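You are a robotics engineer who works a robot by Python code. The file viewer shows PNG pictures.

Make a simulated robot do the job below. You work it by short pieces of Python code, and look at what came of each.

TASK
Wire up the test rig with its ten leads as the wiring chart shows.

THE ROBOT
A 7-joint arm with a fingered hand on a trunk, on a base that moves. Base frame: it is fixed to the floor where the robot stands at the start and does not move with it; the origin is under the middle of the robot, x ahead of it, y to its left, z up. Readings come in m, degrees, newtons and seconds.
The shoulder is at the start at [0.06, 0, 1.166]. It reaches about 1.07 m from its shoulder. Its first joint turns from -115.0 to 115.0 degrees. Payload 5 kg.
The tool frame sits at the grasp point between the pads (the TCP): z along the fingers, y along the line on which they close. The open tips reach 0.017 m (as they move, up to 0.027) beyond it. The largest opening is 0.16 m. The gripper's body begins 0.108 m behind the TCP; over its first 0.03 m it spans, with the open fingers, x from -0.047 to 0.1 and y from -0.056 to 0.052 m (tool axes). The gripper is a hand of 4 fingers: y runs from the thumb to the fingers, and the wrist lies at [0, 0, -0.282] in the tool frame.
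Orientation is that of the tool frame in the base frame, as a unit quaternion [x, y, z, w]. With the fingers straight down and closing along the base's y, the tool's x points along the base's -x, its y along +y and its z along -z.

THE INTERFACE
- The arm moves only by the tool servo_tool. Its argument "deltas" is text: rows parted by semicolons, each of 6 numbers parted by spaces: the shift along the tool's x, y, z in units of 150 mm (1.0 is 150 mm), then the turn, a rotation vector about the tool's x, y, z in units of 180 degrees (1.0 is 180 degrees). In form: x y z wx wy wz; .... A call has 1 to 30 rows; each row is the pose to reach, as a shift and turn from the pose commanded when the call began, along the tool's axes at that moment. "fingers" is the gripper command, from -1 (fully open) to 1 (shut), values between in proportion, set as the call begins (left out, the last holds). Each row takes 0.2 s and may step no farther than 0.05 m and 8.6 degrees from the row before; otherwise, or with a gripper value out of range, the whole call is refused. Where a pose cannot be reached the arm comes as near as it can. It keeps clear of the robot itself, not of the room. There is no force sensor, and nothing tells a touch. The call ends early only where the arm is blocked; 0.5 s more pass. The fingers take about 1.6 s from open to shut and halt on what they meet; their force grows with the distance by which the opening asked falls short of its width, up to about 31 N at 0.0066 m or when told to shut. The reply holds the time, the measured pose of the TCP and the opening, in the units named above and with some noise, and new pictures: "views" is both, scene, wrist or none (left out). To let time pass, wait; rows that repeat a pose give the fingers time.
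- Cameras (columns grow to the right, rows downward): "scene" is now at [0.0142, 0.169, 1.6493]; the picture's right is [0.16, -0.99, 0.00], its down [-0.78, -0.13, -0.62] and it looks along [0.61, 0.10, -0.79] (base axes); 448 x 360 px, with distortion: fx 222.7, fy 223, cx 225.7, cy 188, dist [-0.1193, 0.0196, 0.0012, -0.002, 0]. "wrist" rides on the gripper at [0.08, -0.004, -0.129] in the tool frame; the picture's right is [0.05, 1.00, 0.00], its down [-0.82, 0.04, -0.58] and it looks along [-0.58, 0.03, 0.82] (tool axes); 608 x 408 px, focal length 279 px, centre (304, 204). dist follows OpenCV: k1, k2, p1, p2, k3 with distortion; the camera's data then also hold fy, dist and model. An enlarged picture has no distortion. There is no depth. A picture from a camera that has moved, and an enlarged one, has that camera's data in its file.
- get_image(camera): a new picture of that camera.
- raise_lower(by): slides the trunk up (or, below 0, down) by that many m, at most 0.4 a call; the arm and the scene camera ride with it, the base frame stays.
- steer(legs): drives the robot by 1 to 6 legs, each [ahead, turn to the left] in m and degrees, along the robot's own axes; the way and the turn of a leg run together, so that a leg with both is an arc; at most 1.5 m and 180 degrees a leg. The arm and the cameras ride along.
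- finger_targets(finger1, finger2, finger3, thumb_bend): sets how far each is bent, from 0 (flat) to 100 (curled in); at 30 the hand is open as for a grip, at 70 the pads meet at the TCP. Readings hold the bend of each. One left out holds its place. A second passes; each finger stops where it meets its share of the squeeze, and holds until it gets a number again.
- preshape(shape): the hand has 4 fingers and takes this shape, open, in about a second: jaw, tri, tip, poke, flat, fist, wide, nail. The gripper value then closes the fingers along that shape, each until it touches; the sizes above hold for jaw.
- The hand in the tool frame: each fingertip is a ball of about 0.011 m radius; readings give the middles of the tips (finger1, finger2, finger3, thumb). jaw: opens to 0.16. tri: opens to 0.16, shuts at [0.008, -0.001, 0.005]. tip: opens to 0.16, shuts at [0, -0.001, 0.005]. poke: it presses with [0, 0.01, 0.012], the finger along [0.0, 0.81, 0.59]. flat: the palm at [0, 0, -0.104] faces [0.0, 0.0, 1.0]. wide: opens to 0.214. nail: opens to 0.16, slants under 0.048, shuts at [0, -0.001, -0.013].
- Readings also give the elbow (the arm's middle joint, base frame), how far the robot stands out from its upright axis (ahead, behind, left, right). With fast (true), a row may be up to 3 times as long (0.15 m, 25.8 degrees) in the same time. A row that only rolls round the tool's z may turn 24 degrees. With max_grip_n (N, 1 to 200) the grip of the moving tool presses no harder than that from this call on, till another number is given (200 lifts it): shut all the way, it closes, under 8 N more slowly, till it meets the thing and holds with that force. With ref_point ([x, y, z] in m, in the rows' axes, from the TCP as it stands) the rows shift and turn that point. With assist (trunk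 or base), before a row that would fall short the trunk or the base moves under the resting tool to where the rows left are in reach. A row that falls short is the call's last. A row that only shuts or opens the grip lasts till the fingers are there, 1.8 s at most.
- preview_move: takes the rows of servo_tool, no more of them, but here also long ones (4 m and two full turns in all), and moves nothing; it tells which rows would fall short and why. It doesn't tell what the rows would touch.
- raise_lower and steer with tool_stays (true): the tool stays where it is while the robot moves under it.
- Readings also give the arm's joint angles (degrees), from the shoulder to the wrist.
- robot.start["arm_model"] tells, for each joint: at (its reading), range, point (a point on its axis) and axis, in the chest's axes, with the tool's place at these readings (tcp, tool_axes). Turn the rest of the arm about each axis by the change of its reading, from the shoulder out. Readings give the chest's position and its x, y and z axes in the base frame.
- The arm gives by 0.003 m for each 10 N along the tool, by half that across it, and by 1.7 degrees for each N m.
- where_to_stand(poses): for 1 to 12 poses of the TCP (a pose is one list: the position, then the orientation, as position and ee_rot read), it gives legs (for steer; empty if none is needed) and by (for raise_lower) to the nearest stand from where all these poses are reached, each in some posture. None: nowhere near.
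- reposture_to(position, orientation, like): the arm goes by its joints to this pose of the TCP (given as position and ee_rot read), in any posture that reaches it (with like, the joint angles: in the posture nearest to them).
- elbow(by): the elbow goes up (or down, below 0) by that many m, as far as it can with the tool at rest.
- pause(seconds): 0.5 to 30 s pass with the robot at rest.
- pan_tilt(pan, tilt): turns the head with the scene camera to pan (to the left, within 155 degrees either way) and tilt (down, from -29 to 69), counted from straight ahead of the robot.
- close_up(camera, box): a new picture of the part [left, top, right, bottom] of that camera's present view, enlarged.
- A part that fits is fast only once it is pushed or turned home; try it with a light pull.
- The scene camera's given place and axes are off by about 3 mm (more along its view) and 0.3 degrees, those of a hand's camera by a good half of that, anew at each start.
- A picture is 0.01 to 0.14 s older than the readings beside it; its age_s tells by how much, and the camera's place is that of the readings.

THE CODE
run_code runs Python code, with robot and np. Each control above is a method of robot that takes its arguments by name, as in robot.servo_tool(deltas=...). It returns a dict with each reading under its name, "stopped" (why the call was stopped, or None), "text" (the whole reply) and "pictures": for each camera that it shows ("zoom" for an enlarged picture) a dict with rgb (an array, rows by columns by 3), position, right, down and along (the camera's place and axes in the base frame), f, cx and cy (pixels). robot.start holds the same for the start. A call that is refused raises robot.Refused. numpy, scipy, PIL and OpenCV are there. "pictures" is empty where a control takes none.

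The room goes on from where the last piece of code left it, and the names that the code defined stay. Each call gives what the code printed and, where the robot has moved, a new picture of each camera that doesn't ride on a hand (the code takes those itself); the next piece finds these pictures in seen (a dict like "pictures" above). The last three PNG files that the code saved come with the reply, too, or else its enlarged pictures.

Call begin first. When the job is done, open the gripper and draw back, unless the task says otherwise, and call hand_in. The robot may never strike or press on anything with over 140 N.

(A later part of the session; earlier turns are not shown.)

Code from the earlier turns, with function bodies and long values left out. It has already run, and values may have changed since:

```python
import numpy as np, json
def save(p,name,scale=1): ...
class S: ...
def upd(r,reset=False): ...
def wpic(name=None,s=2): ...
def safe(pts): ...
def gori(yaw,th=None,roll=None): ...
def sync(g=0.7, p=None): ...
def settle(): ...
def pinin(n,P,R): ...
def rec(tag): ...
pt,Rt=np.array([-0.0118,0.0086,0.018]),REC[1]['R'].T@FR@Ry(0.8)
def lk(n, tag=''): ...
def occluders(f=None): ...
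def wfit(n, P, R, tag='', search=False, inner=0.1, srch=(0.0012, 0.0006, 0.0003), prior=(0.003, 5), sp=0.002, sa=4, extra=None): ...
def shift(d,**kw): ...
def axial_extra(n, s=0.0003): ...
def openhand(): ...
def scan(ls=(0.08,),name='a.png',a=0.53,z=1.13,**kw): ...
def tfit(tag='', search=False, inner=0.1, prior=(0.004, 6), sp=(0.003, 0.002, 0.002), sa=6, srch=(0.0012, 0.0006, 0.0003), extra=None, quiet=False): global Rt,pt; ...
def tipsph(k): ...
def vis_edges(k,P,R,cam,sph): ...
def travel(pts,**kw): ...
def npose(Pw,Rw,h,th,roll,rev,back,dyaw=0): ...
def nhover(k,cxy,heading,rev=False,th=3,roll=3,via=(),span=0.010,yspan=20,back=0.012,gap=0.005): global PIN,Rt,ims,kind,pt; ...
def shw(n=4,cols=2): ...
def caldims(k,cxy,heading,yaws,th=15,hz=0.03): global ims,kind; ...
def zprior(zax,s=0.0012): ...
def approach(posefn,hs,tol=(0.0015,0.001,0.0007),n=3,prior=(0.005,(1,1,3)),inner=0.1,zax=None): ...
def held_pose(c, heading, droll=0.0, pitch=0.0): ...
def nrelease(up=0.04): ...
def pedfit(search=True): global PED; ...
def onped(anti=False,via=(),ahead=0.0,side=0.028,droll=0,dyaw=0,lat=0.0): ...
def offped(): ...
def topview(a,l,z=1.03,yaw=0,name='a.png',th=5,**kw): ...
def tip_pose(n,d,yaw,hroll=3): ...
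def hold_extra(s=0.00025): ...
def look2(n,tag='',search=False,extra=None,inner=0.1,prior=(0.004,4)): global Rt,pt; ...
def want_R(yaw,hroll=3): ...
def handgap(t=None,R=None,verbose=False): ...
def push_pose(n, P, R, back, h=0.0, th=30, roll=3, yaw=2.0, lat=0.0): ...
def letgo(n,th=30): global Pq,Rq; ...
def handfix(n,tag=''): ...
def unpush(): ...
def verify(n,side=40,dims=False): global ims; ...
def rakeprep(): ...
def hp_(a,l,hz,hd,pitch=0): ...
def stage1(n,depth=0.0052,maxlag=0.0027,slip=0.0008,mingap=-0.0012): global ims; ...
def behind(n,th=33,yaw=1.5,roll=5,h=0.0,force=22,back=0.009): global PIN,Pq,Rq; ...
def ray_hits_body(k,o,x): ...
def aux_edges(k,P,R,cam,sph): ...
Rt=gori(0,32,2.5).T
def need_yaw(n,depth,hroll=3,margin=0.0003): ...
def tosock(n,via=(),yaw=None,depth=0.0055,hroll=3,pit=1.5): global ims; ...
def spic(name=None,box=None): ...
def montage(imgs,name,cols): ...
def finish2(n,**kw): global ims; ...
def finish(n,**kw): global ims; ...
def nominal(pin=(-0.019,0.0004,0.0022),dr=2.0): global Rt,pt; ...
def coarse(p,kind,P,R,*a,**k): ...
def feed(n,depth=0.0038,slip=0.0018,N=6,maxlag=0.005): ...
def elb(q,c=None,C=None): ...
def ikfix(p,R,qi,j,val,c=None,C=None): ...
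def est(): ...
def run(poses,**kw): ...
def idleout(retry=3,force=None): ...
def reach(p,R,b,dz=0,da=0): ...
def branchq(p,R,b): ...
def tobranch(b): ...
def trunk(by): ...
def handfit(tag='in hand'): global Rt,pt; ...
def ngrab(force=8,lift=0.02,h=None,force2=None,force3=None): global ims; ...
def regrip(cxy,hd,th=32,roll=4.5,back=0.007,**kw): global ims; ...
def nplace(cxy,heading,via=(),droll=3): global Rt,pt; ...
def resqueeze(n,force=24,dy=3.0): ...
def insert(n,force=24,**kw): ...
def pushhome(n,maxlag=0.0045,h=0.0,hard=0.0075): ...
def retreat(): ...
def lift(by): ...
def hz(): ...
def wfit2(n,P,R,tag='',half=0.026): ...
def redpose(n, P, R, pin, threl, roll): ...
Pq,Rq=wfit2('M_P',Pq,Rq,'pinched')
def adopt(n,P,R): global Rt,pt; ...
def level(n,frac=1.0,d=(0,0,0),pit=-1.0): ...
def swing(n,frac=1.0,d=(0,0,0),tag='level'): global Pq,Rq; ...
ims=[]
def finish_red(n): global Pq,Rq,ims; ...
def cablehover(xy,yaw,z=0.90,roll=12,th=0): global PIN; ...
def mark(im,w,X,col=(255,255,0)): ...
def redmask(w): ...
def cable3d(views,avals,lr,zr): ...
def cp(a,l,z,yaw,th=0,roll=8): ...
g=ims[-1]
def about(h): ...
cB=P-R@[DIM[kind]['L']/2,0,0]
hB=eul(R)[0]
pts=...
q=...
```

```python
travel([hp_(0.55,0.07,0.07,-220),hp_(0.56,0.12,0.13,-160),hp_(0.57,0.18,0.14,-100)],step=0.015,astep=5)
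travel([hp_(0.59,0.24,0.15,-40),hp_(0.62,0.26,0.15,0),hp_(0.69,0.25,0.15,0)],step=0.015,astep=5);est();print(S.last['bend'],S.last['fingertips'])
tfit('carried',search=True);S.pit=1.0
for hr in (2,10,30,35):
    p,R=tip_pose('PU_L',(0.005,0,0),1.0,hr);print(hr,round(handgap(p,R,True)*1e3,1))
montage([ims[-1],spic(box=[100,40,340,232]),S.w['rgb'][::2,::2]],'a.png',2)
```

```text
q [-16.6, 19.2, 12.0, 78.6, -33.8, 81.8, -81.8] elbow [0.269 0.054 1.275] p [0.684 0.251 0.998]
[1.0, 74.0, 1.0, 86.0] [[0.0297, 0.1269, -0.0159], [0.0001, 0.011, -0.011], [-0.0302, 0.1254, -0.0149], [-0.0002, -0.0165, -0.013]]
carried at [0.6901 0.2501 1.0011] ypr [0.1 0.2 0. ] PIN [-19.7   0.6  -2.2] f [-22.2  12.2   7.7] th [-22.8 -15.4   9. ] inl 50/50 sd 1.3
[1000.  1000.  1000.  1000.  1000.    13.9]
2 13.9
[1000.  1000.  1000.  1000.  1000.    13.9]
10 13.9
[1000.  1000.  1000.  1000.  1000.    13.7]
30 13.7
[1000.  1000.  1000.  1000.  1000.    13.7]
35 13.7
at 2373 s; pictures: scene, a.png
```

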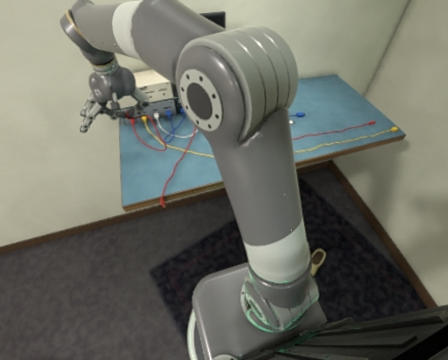

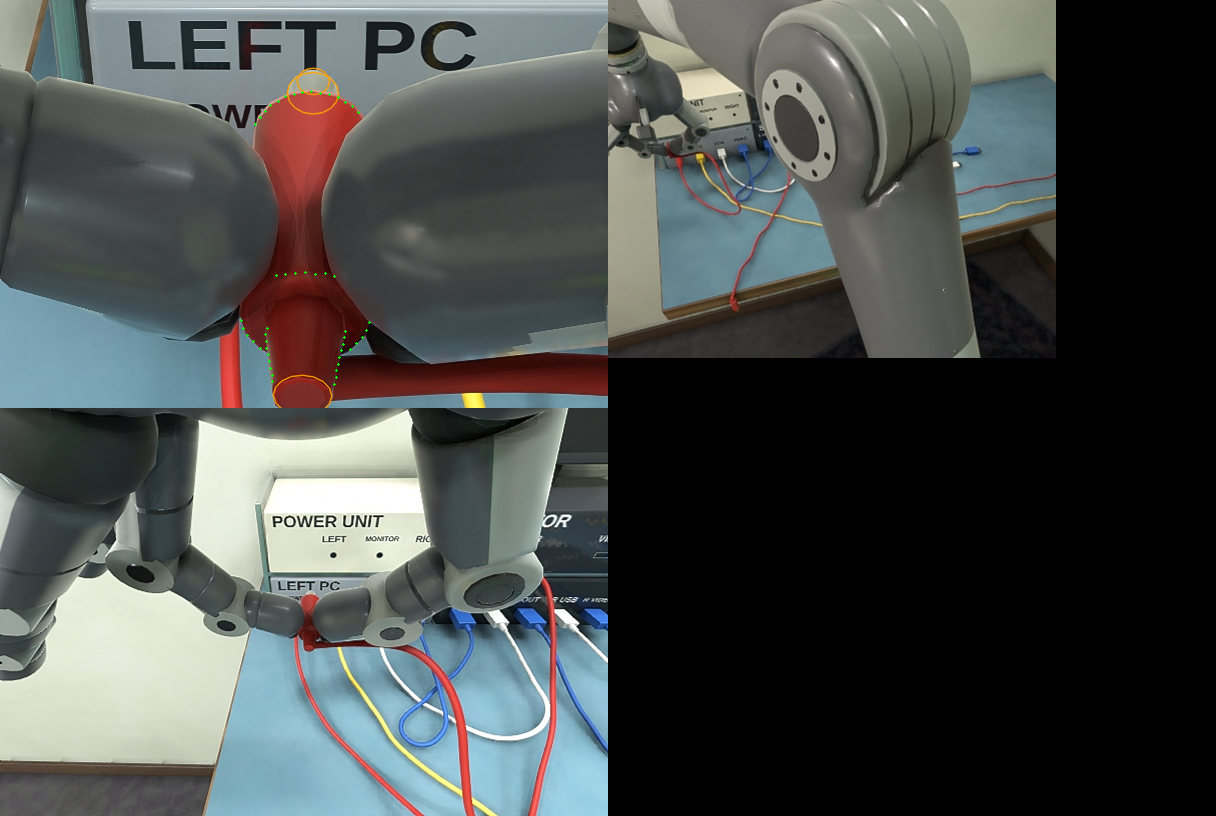

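```python
S.pit=0.5;S.nosearch=True
tosock('PU_L',via=[tip_pose('PU_L',(-0.06,0.004,0.02),0.5,6)],yaw=0.5,hroll=6);est()
montage([S.w['rgb'][::2,::2]]+ims,'a.png',2)
```

```text
arrive tip [-12.74  -0.45  -0.9 ] ypr [-0.  -2.2  4.3] PIN [-19.8   0.6  -2.1] lag [ 1.1 -0.3 -2. ] gap 32.1 inl 49/50 sd 1.2 N 32
near tip [-6.98 -0.45  1.27] ypr [ 0.1 -1.7  4.6] PIN [-19.8   0.6  -2.1] lag [-1.  -0.2  0.3] gap 26.1 inl 50/51 sd 1.2 N 36
h [-2.2 -2.1 -2.1] yaw 0.5
q [-10.8, 36.7, 11.7, 58.8, -30.0, 80.8, -91.6] elbow [0.368 0.058 1.21 ] p [0.815 0.228 0.95 ]
at 2378 s; pictures: scene, a.png
```

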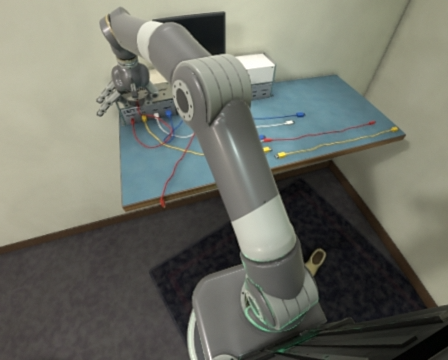

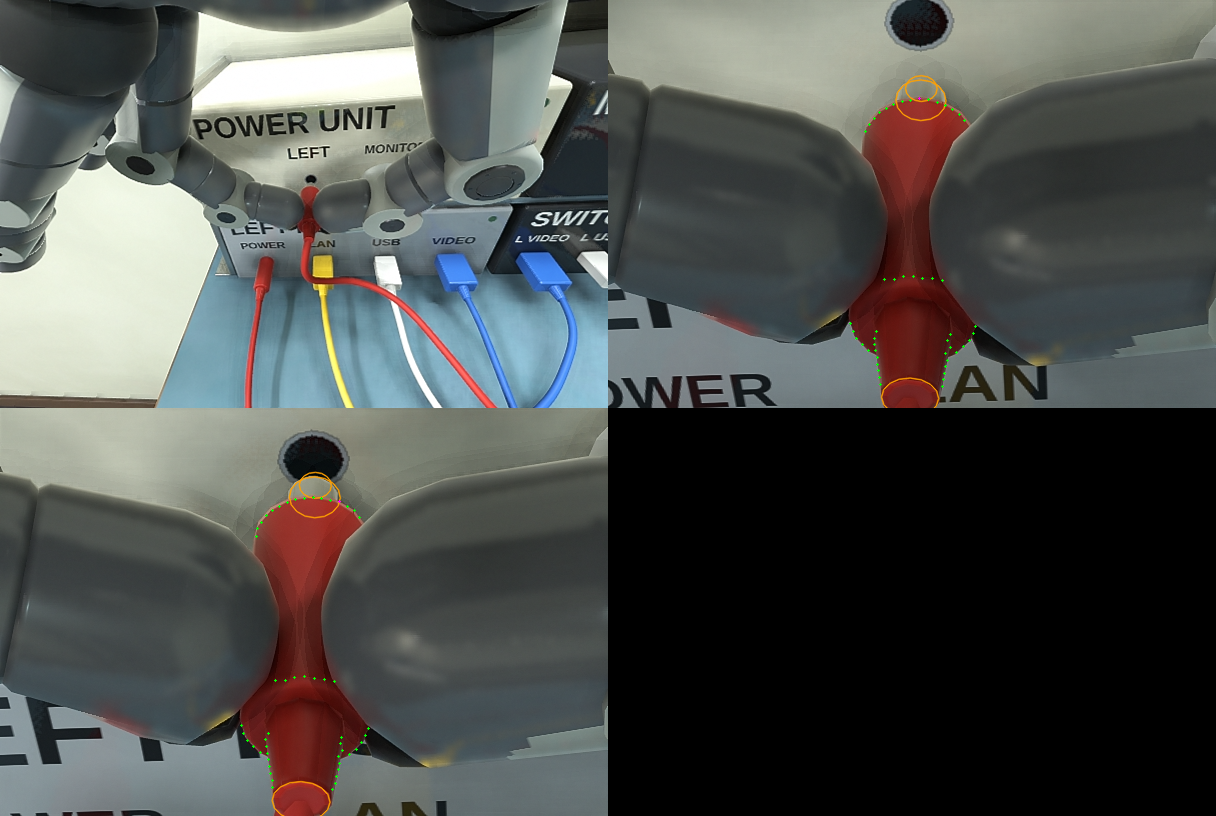

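```python
def redfeed(n,depth=0.0048,slip=2.0,N=8):
    x0=pinin(n,Pq,Rq)[0]
    for k in range(N):
        tip=swing(n,0.5,(0.0012,0,0),'feed')
        if tip[0]>depth or pinin(n,Pq,Rq)[0]-x0>slip or S.lag[0]<-0.0055 or S.info['inl']<35 or S.gap<0.0005: break
    return tip
stage1('PU_L',depth=0.0006,maxlag=0.004,slip=0.001);Pq,Rq=S.P,S.Rq;ims=ims[-1:]
tip=redfeed('PU_L');shw()
```

```text
line tip [-3.97 -0.18  0.17] ypr [ 0.6 -1.6  4.6] PIN [-19.7   0.6  -2.1] lag [-0.9 -0.2 -0.2] gap 22.8 inl 48/51 sd 0.3 N 34
in0 tip [-1.68  0.43  0.49] ypr [ 0.7 -1.6  4.6] PIN [-19.7   0.6  -2.1] lag [0.5 0.4 0.3] gap 20.5 inl 47/51 sd 0.4 N 32
in1 tip [ 0.39 -0.21  0.18] ypr [ 0.6 -1.4  4.6] PIN [-19.7   0.6  -2.1] lag [0.7 0.1 0.3] gap 18.5 inl 44/50 sd 0.4 N 32
in2 tip [1.35 0.1  0.1 ] ypr [ 0.8 -1.2  4.6] PIN [-19.7   0.6  -2.2] lag [0.5 0.2 0.2] gap 17.5 inl 45/51 sd 0.5 N 33
deep enough
stage 1 False
feed tip [ 3.9   0.07 -0.06] ypr [ 0.  -4.6  4.6] PIN [-21.6   0.5  -0. ] lag [0.1 0.2 0.3] gap 16.9 inl 53/60 sd 0.8 N 35
feed tip [4.24 0.01 0.15] ypr [ 0.2 -0.9  4.5] PIN [-20.6   0.6  -1.2] lag [0.1 0.2 0.5] gap 15.4 inl 51/53 sd 0.7 N 38
feed tip [7.97 0.01 0.27] ypr [ -0.8 -10.2   4.7] PIN [-23.3   0.5   4.5] lag [-0.3  0.1  0.8] gap 14.6 inl 53/62 sd 0.6 N 39
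at 2386 s; pictures: scene, a.png
```

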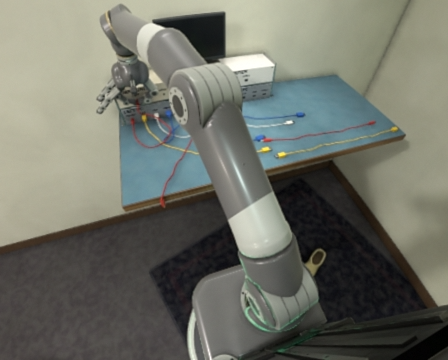

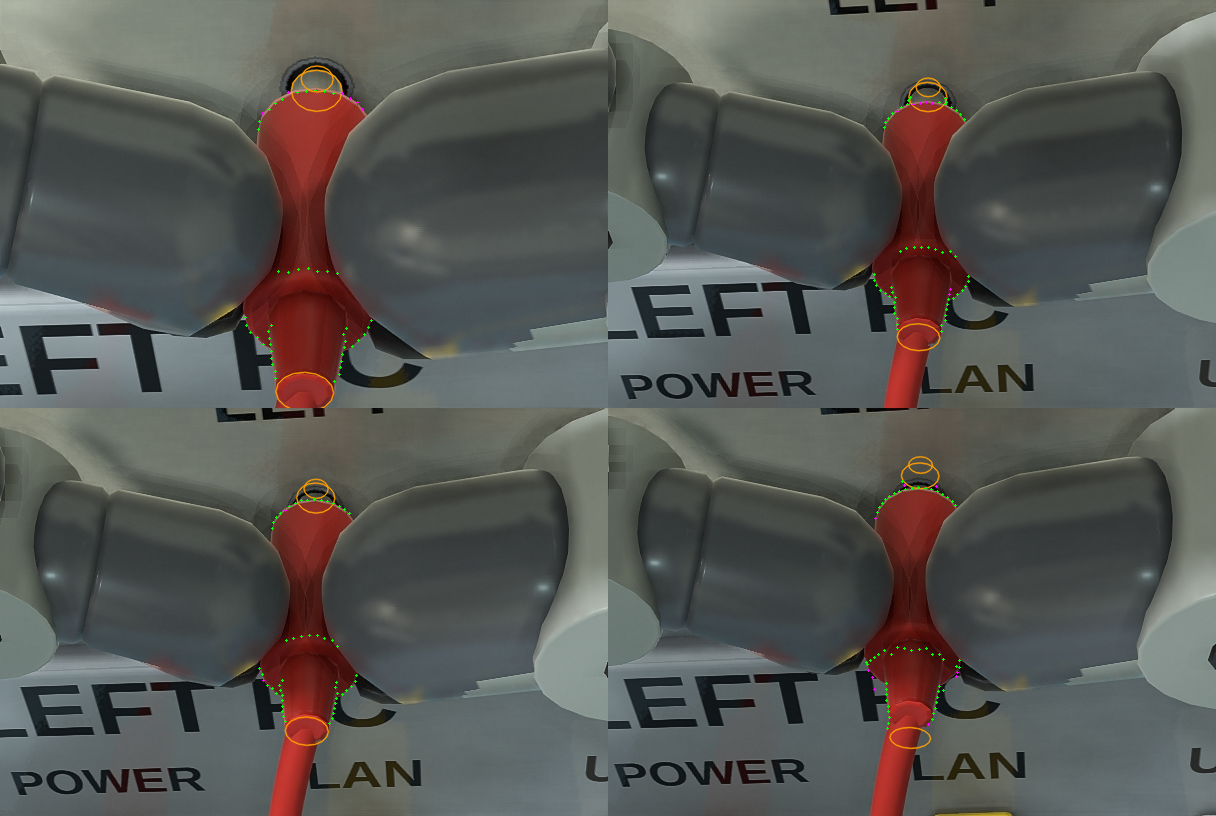

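```python
ims=[];tip,ang=look2('PU_L','now',extra=hold_extra(0.0003));tip=feed('PU_L',depth=0.0065,slip=0.0012,N=4);shw()
```

```text
now tip [ 4.06 -0.03  0.75] ypr [0.2 0.5 4.8] PIN [-19.6   0.6  -2.1] lag [-0.3  0.1  0.7] gap 14.6 inl 50/50 sd 0.3 N 33
more tip [ 4.15 -0.01  0.8 ] ypr [-0.1 -0.1  4.8] PIN [-19.6   0.7  -2.2] lag [-1.3  0.3  0.5] gap 14.5 inl 51/51 sd 0.4 N 33
more tip [ 4.27 -0.03  1.06] ypr [-0.3  0.5  4.7] PIN [-16.7   1.   -2.1] lag [0.5 0.8 1.1] gap 11.4 inl 54/57 sd 0.4 N 31
at 2388 s; pictures: scene, a.png
```

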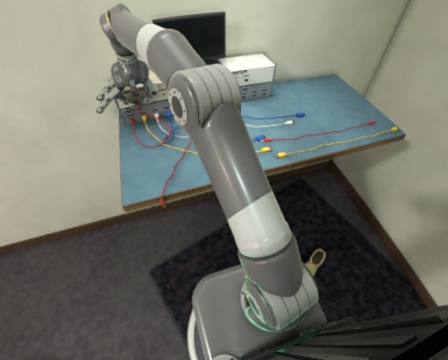

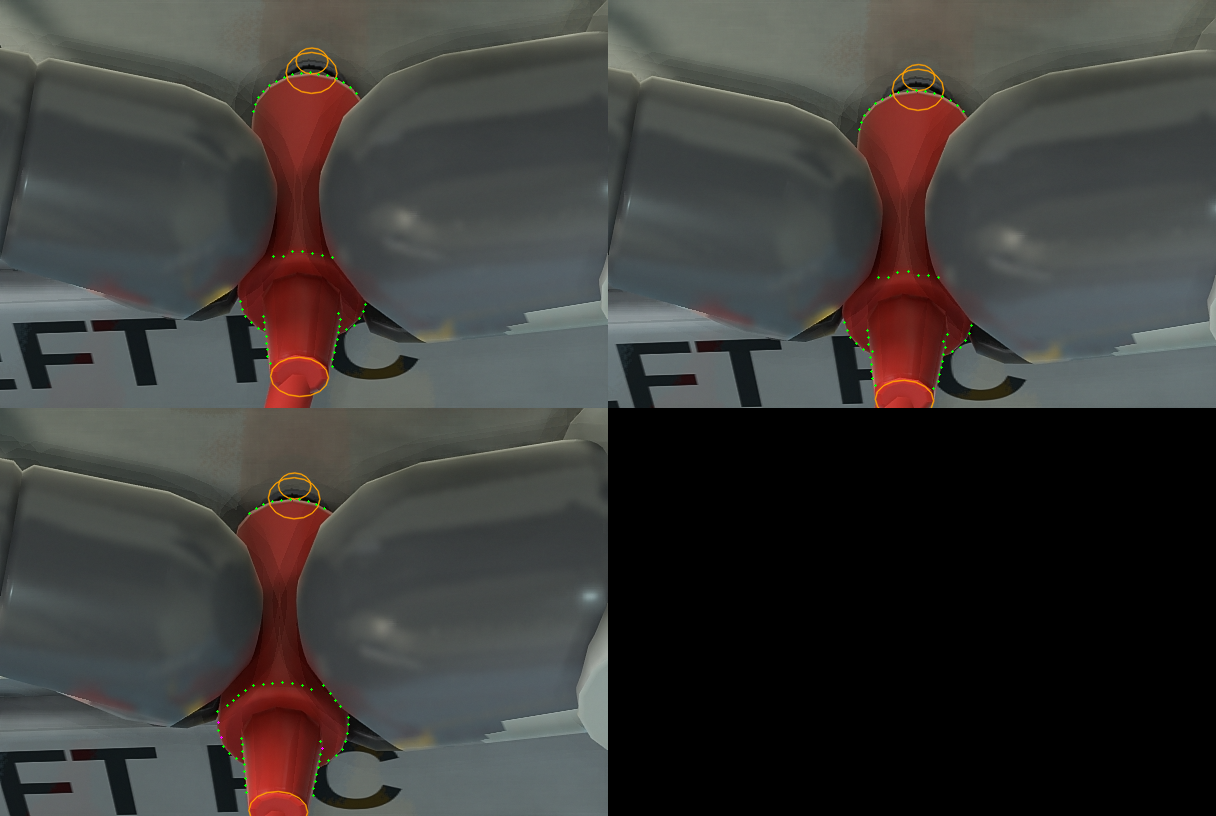

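```python
Pq,Rq=S.P,S.Rq;S.nosearch=False
finish_red('PU_L');est()
```

```text
let go tip [ 6.52 -0.08 -0.03] ypr [-0.8 -2.3  4.7] PIN [-17.5   1.2   0.9] lag [1.9 0.4 1. ] gap 9.8 inl 95/115 sd 0.4 N 39
behind tip [5.77 0.03 0.24] ypr [-0.5 -0.8 -0. ] PIN [-37.8  -1.1  11.3] lag [-0.9 -1.1  0.4] f3 26.8 inl 110/111 sd 0.3 N 35
placed PIN [-39.4   1.4  -0.4] lag [ 0.5  1.  -0.1] gap 25.7 [[-0.0002, 0.0182, 0.0061], [-0.0004, -0.0209, 0.0042]]
start PIN [-39.5   1.4  -0.6] lag [ 0.4  1.  -0.3] gap 25.9 [[0.0003, 0.009, 0.007], [-0.0005, -0.0142, 0.0043]]
p0 PIN [-39.2   0.6   0.2] lag [-1.3  0.9  0.2] gap 25.5 [[0.0003, 0.009, 0.007], [-0.0005, -0.0142, 0.0043]]
p1 PIN [-38.8   0.6   0.1] lag [-2.9  1.2  0.3] gap 25.2 [[0.0003, 0.009, 0.007], [-0.0005, -0.0142, 0.0043]]
p2 PIN [-37.9   0.5   0.4] lag [-3.9  1.5  0.6] gap 24.2 [[0.0003, 0.009, 0.007], [-0.0005, -0.0142, 0.0043]]
p3 PIN [-34.2   0.   -0.1] lag [-2.3  1.2  0.3] gap 20.6 [[0.0003, 0.009, 0.007], [-0.0005, -0.0142, 0.0043]]
p4 PIN [-33.7   0.6  -0.1] lag [-3.8  1.8  0.2] gap 20.0 [[0.0003, 0.009, 0.007], [-0.0005, -0.0142, 0.0043]]
p5 PIN [-33.3   0.8   0.2] lag [-5.4  2.3  0.4] gap 19.7 [[0.0003, 0.009, 0.007], [-0.0005, -0.0142, 0.0043]]
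bottomed
locate n 31 rms 0.63 [-0.73 -0.41  0.27] [0.15 0.09 0.03]
PU_L shoulder [0.55 0.07 0.16] [-0.2 -0.1  0. ] {'n': 104, 'inl': 103, 'rms': 0.047, 'sd': 0.37}
DONE 11
q [-12.1, 23.4, 10.7, 80.9, -28.9, 51.7, -75.2] elbow [0.295 0.047 1.262] p [0.806 0.227 0.975]
at 2416 s; pictures: scene, a.png
```

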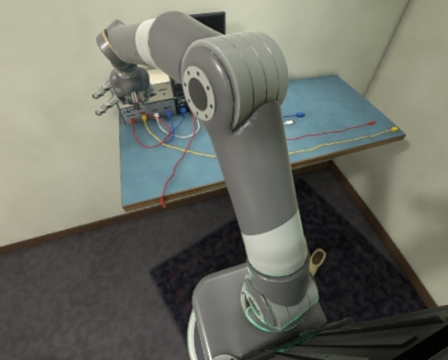

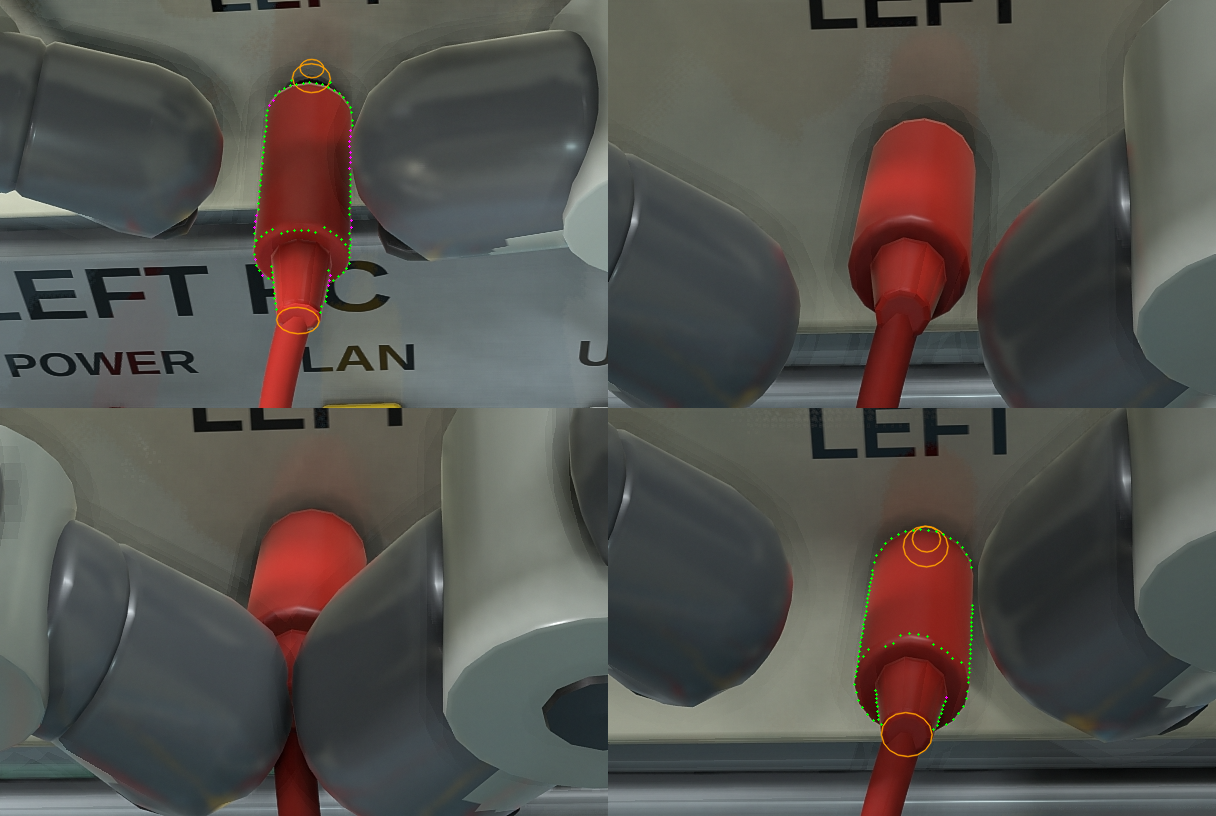

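```python
retreat();upd(robot.preshape(shape='tip'));PIN=np.array([0,-0.001,0.0055])
travel([(np.array([0.60,0.17,1.08]),gori(-60,5,3)),(np.array([0.54,0.15,1.04]),gori(-130,0,8))],fingers=0.55,max_grip_n=200)
travel([cp(0.44,0.15,0.93,-180,0,12)]);settle();sync(0.8);w1=wpic()
travel([cp(0.43,0.26,0.93,-180,0,12)]);settle();sync(0.8);w2=wpic();est()
o=cable3d([w1,w2],[0.49,0.48,0.47,0.465,0.46,0.455,0.45,0.445],(0.17,0.24),(0.79,0.88));montage([w1['rgb'][300:800,300:1000],w2['rgb'][300:800,200:900]],'a.png',2)
```

```text
q [-28.8, 4.9, 16.6, 105.8, -37.9, 93.8, 110.8] elbow [0.167 0.046 1.302] p [0.431 0.261 0.934]
[490.  191.  863.5] 1.6
[480.  196.5 858. ] 1.8
[470.  202.  856.5] 2.1
[465. 204. 853.] 2.0
[460. 210. 852.] 4.3
[455.  208.5 839. ] 4.4
[450. 207. 828.] 1.2
[445. 170. 790.] 0.0
at 2429 s; pictures: scene, a.png
```

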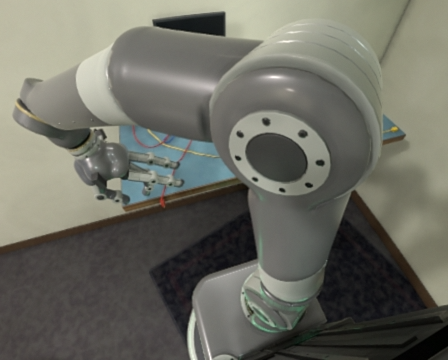

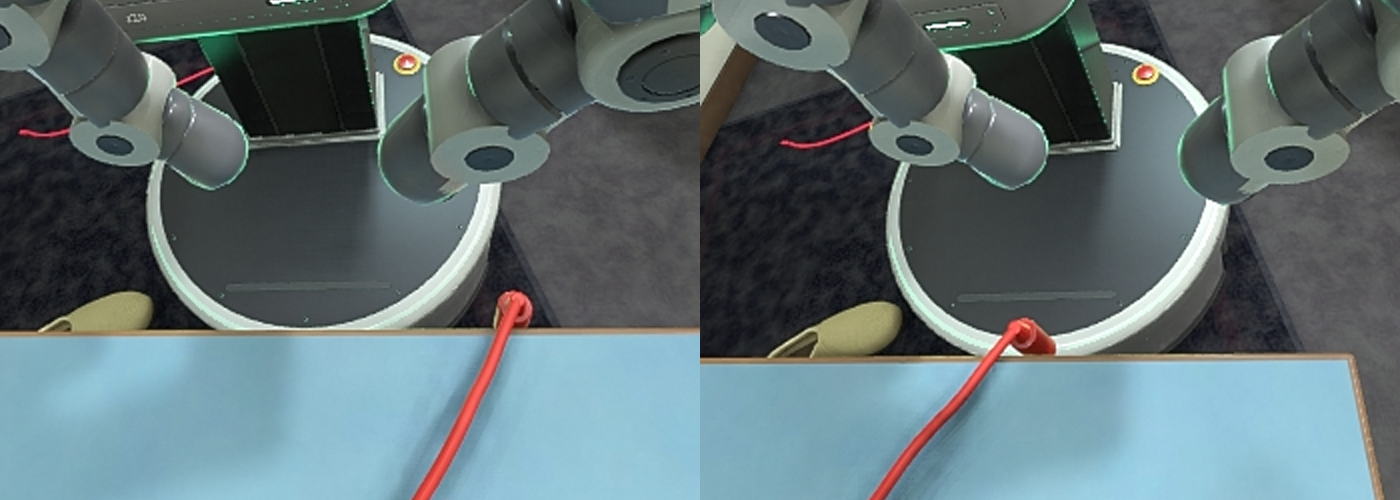

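```python
o=cable3d([w1,w2],[0.53,0.52,0.51,0.505,0.50,0.495,0.49,0.485,0.48],(0.15,0.22),(0.845,0.88))
travel([cp(0.50,0.27,0.93,-200,0,12)]);settle();sync(0.8);w3=wpic()
o=cable3d([w1,w3],[0.53,0.52,0.51,0.505,0.50,0.495,0.49,0.485,0.48],(0.15,0.22),(0.845,0.88));save(w3['rgb'],'a.png')
```

```text
[530. 150. 845.] 0.0
[520. 150. 845.] 0.0
[510.  177.5 865. ] 1.7
[505.  181.5 866.5] 1.8
[500.  184.5 866.5] 1.7
[495.  187.5 865. ] 1.7
[490.  191.  863.5] 1.6
[485.  193.5 860. ] 1.8
[480.  196.5 858. ] 1.8
[530. 150. 845.] 0.0
[520.  169.  858.5] 1.4
[510.  178.  863.5] 1.7
[505.  181.5 864. ] 1.8
[500.  184.5 864. ] 1.9
[495.  187.5 862.5] 1.8
[490. 191. 861.] 1.8
[485. 194. 858.] 1.8
[480.  196.5 856. ] 1.8
at 2431 s; pictures: scene, a.png
```

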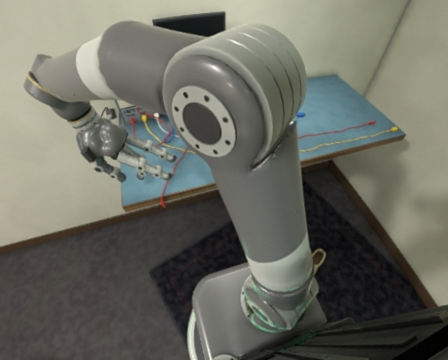

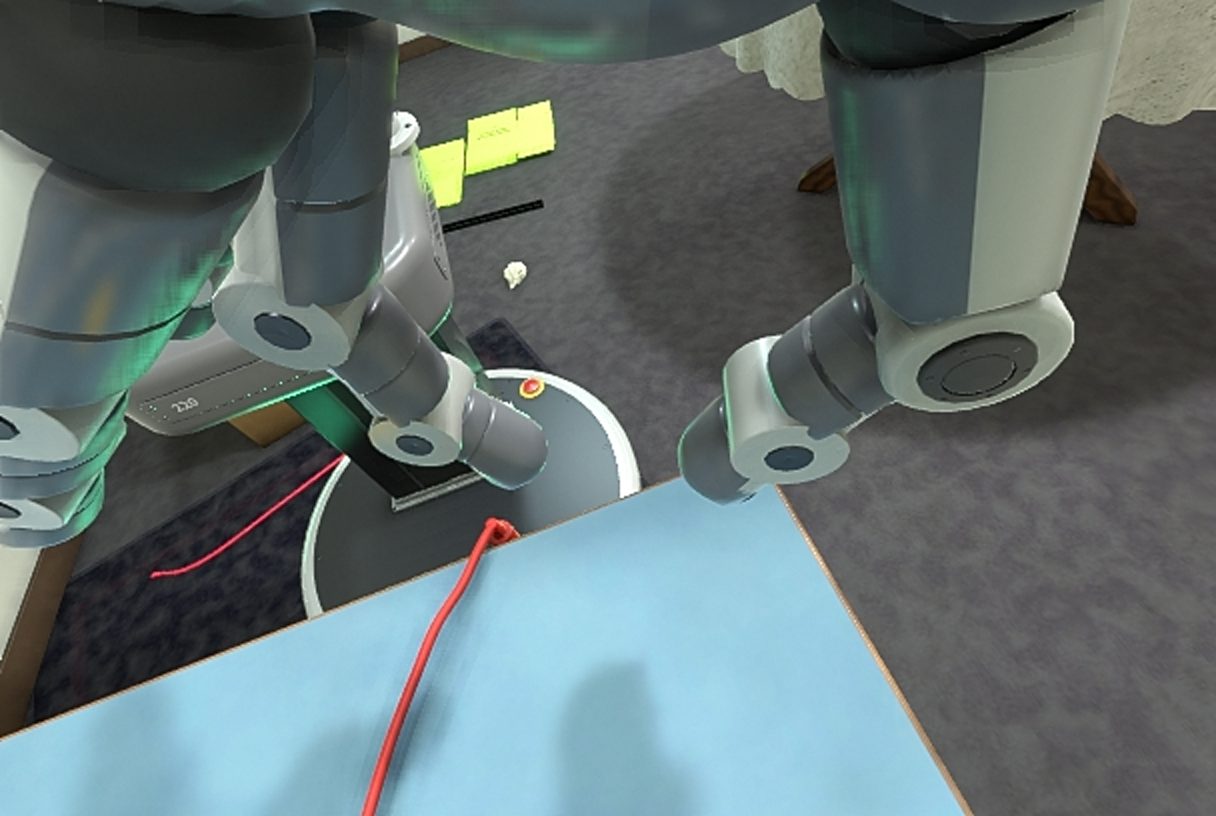

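```python
travel([(np.array([0.54,0.15,1.04]),gori(-160,0,5)),(np.array([0.58,-0.05,1.06]),gori(-100,10,3))]);upd(robot.preshape(shape='nail'))
nhover('white',(0.663,-0.32),-91,th=32,roll=4.5,back=0.007);est()
ngrab(force=8,force2=15,force3=22);g=ims[-1];S.nosearch=True
travel([hp_(0.68,-0.32,0.05,-75),hp_(0.72,-0.29,0.06,-35),hp_(0.77,-0.255,0.055,-3)],step=0.012,astep=4)
tosock('RP_U',yaw=2.5);est();montage([g,ims[-1],S.w['rgb'][::2,::2]],'a.png',2)
```

```text
seen at [ 0.6636 -0.3185  0.8551] ypr [-91.6   1.2  -0.2] PIN [-17.8  -3.   38.1] f [-23.6  18.6  48.3] th [-24.4 -26.2  46.9] inl 120/127 sd 0.4
q [9.9, 23.4, -9.9, 92.7, -48.8, 63.7, -16.5] elbow [ 0.297 -0.037  1.26 ] p [ 0.662 -0.315  0.893]
h 10.2 off [ 1.9  0.3 -0.4] read [ 1.  -1.5  0.2] ypr [-91.7   1.2   0.2] z 4.5 inl 118/128
h 1.2 off [-1.  -0.3  0.3] read [ 2.3 -0.3  0.2] ypr [-91.9   1.    0.2] z 4.2 inl 118/126
shut 0.0071 [[0.0002, 0.0128, -0.0118], [0.0002, -0.0184, -0.0137]]
lifted at [ 0.6621 -0.3213  0.8732] ypr [-95.3   0.3   3.7] PIN [-23.3   0.7   3.6] f [-30.1  13.8  12.8] th [-28.2 -17.9  13.6] inl 50/62 sd 0.8
[0.0, 73.0, 0.0, 58.0] [[0.0002, 0.0128, -0.0118], [-0.0004, -0.0189, -0.0129]]
arrive tip [-14.57  -0.39   3.2 ] ypr [ 3.6 -2.2 -1.8] PIN [-21.4   0.6   2.9] lag [ 1.3 -0.9  1.2] gap 31.2 inl 51/59 sd 0.7 N 15
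near tip [-5.63  1.83 -0.84] ypr [ 3.7 -1.7  1.1] PIN [-21.5   0.5   3. ] lag [ 0.3  1.  -1.6] gap 19.2 inl 49/60 sd 0.7 N 15
h [3.6 2.9 3. ] yaw 2.5
q [45.4, 35.0, 28.5, 81.5, -8.9, 45.1, -133.4] elbow [ 0.302 -0.164  1.215] p [ 0.818 -0.246  0.876]
at 2461 s; pictures: scene, a.png
```

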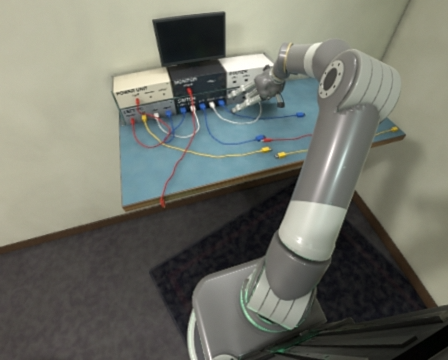

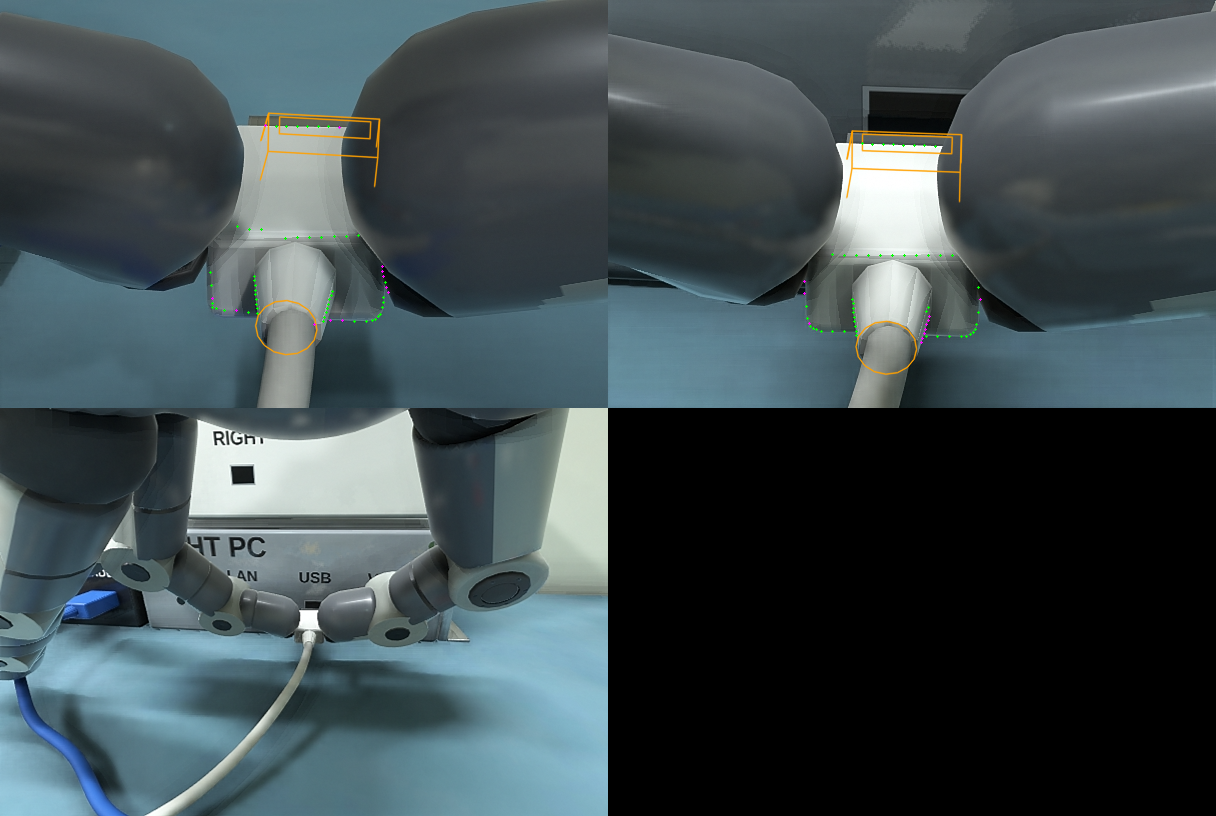

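```python
ims=[];nominal((-0.0195,0.0004,0.0023),2.0)
for k in range(3): tfit('refit',srch=(0.0012,0.0006,0.0003))
S.h0=min((Rt.T@(PIN-pt))[2],0.0028);a1=ims[-1];save(a1,'b.png')
insert('RP_U')
```

```text
refit at [ 0.8263 -0.2461  0.8747] ypr [ 5.  -1.5  1.9] PIN [-21.3   0.6   2.8] f [-27.3  14.   12. ] th [-26.9 -17.7  13. ] inl 56/61 sd 0.7
refit at [ 0.826  -0.2461  0.8747] ypr [ 5.3 -1.7  1.2] PIN [-21.    0.5   2.8] f [-26.9  13.8  12.2] th [-26.7 -17.9  12.7] inl 54/60 sd 0.8
refit at [ 0.8272 -0.2462  0.8742] ypr [ 4.3 -1.9  1.4] PIN [-22.2   0.6   3.3] f [-28.3  13.8  12.7] th [-27.5 -17.9  13.4] inl 50/60 sd 0.7
line tip [-3.99  0.41  1.8 ] ypr [ 3.  -1.1  0.7] PIN [-21.2   0.6   2.7] lag [0.1 0.2 1.2] gap 14.9 inl 51/60 sd 0.4 N 15
line tip [-2.32 -0.56 -0.09] ypr [ 2.7 -1.4  0.1] PIN [-21.1   0.5   2.7] lag [ 0.8 -0.7 -0.4] gap 12.0 inl 48/59 sd 0.4 N 13
in0 tip [-0.49 -0.3  -0.03] ypr [ 2.5 -1.2  0.1] PIN [-21.    0.5   2.6] lag [ 0.2 -0.  -0.2] gap 10.0 inl 47/59 sd 0.6 N 13
in1 tip [ 0.54 -0.57  0.83] ypr [ 2.8 -1.4 -0.6] PIN [-21.1   0.5   2.8] lag [-0.1 -0.7  0.5] gap 9.1 inl 55/59 sd 0.6 N 13
in2 tip [0.87 0.37 0.43] ypr [ 2.7 -1.2 -0.6] PIN [-21.    0.5   2.7] lag [-0.9 -0.1  0.7] gap 8.6 inl 53/60 sd 0.6 N 13
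in3 tip [1.73 0.14 0.38] ypr [ 2.8 -1.4 -0.4] PIN [-21.1   0.5   2.8] lag [-1.3 -0.1  0.7] gap 7.8 inl 53/60 sd 0.6 N 13
in4 tip [ 3.21 -0.05  0.4 ] ypr [ 2.8 -1.4 -0.6] PIN [-21.1   0.5   2.8] lag [-1.2 -0.3  0.7] gap 6.5 inl 55/59 sd 0.6 N 10
in5 tip [ 3.75 -0.13  0.39] ypr [ 2.7 -1.3 -0.4] PIN [-21.    0.5   2.7] lag [-1.9 -0.3  0.8] gap 5.8 inl 51/60 sd 0.6 N 10
in6 tip [ 3.94 -0.01  0.36] ypr [ 2.9 -1.2 -0.3] PIN [-21.    0.5   2.7] lag [-2.9 -0.3  0.8] gap 5.6 inl 52/60 sd 0.6 N 10
in7 tip [ 5.11 -0.01  0.4 ] ypr [ 3.1 -1.8  0.1] PIN [-21.    0.5   2.7] lag [-3.1 -0.5  0.5] gap 4.5 inl 55/60 sd 0.5 N 10
deep enough
stage 1 True
let go tip [3.95 0.25 0.65] ypr [ 3.6 -1.1  0.3] PIN [-19.8  -0.5   1.7] lag [-0.2 -1.  -0.2] f3 7.1 inl 123/126 sd 0.2 N 13
behind tip [4.84 0.35 0.44] ypr [ 3.5 -1.6  0.2] PIN [-36.9   1.4  12.4] lag [ 0.2  0.8 -0.4] f3 27.4 inl 104/118 sd 0.4 N 15
placed PIN [-40.   -1.9  -0. ] lag [-0.3  0.5  0.8] gap 13.8 [[-0.0004, 0.0178, 0.0069], [0.0006, -0.0216, 0.0036]]
start PIN [-40.   -1.9  -0.1] lag [-0.3  0.4  0.7] gap 18.7 [[-0.0001, 0.0092, 0.0069], [0.0002, -0.0125, 0.0053]]
p0 PIN [-39.7  -1.9  -0.3] lag [-2.  -0.5  0.4] gap 18.3 [[-0.0001, 0.0092, 0.0069], [0.0002, -0.0125, 0.0053]]
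p1 PIN [-39.3  -1.3  -0.7] lag [-3.6 -0.8 -0.1] gap 17.9 [[-0.0001, 0.0092, 0.0069], [0.0002, -0.0125, 0.0053]]
p2 PIN [-38.4  -1.4  -0. ] lag [-4.7 -1.6  0.2] gap 16.7 [[-0.0001, 0.0092, 0.0069], [0.0007, -0.0135, 0.0054]]
p3 PIN [-36.9  -0.9   1.4] lag [-5.2 -1.8  1.6] gap 15.3 [[-0.0001, 0.0101, 0.0066], [0.0007, -0.0135, 0.0054]]
p4 PIN [-34.5  -0.2   0.3] lag [-4.9 -1.5  1.2] gap 12.9 [[-0.0001, 0.0101, 0.0066], [0.0007, -0.0135, 0.0054]]
p5 PIN [-33.6   0.    0.2] lag [-5.9 -1.4  1.3] gap 11.8 [[-0.0001, 0.0101, 0.0066], [0.0006, -0.013, 0.0054]]
p6 PIN [-33.1   0.1   0.3] lag [-7.5 -1.3  1.5] gap 11.2 [[-0.0001, 0.0101, 0.0066], [0.0001, -0.0133, 0.0039]]
bottomed
locate n 17 rms 0.79 [ 1.28  0.82 -0.06] [ 0.06 -0.07 -0.03]
RP_U shoulder [0.6  0.41 0.32] [-0.  -0.1  0.5] {'n': 98, 'inl': 89, 'rms': 0.049, 'sd': 0.42}
DONE 12
at 2497 s; pictures: scene, b.png, a.png
```

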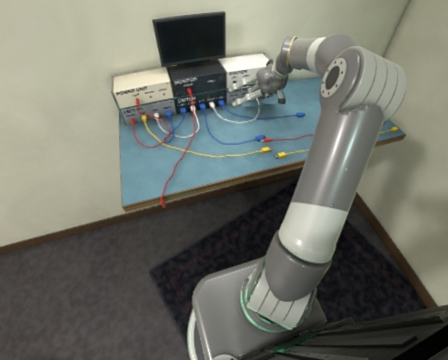

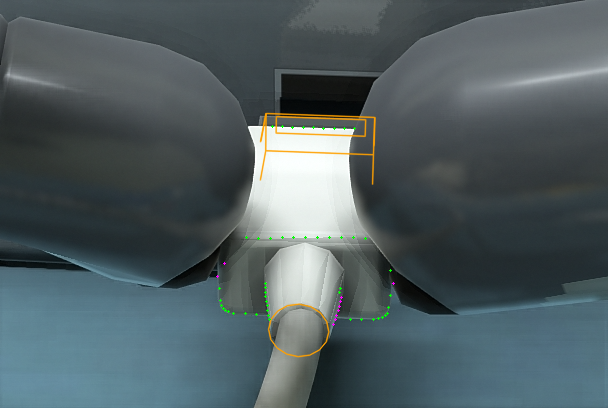

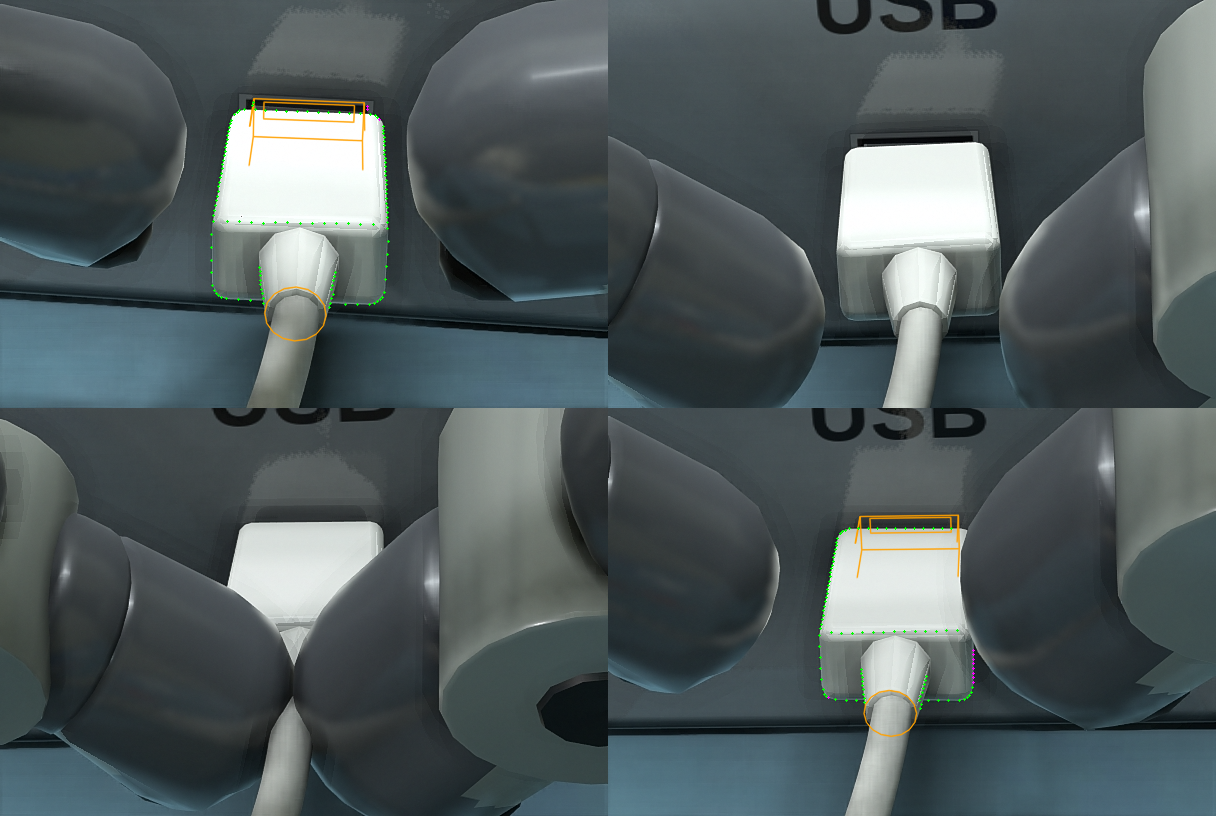

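```python
retreat();S.nosearch=False
nhover('blue',(0.698,-0.389),-92,th=32,roll=4.5,back=0.007,via=[(np.array([0.68,-0.33,1.0]),gori(-50,25,3))]);est()
ngrab(force=8,force2=15,force3=22);g=ims[-1]
travel([hp_(0.70,-0.385,0.05,-80),hp_(0.73,-0.34,0.06,-35),hp_(0.77,-0.302,0.055,-3)],step=0.012,astep=4)
tosock('RP_V',yaw=2.5);est();montage([g,ims[-1],S.w['rgb'][::2,::2]],'a.png',2)
```

```text
seen at [ 0.7009 -0.3889  0.8551] ypr [-96.9  -0.9  -0.2] PIN [-17.5  -5.7  36.9] f [-24.7  16.   47.9] th [-22.1 -31.1  46. ] inl 128/140 sd 0.3
q [21.2, 31.8, -2.1, 79.6, -51.5, 67.5, -22.0] elbow [ 0.334 -0.086  1.227] p [ 0.697 -0.384  0.891]
h 11.1 off [ 0.6  1.6 -0.7] read [ 0.9  0.7 -0.7] ypr [-96.9  -0.   -0.3] z 3.7 inl 132/140
h 2.1 off [-1.3 -0.1  1.4] read [1.6 0.9 2.1] ypr [-97.1   0.1  -0.3] z 5.1 inl 131/140
h 2.1 off [ 0.6  0.7 -0.3] read [2.5 0.5 0.2] ypr [-96.8   0.1  -0.4] z 3.5 inl 127/139
shut 0.012 [[0.0004, 0.0155, -0.0117], [0.0006, -0.0216, -0.0141]]
lifted at [ 0.6989 -0.3893  0.8732] ypr [-99.4  -0.6  -0.8] PIN [-19.4   0.2   3.2] f [-24.9  14.5  13.4] th [-25.1 -19.9  13.1] inl 78/82 sd 0.4
[3.0, 72.0, 1.0, 57.0] [[-0.0004, 0.0146, -0.0111], [-0.0005, -0.0196, -0.0144]]
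arrive tip [-10.7    1.62   2.33] ypr [ 2.5 -2.9 -0.2] PIN [-19.7   0.1   3.6] lag [2.9 1.6 1. ] gap 22.2 inl 80/82 sd 0.5 N 11
near tip [-7.19 -0.95  0.78] ypr [ 2.3 -1.6  0.2] PIN [-19.8   0.1   3.6] lag [-1.3 -0.9  0. ] gap 17.8 inl 78/82 sd 0.5 N 12
h [3.2 3.6 3.6] yaw 2.5
q [54.7, 43.9, 41.0, 71.2, -22.8, 55.9, -133.0] elbow [ 0.305 -0.222  1.18 ] p [ 0.821 -0.294  0.877]
at 2525 s; pictures: scene, a.png
```

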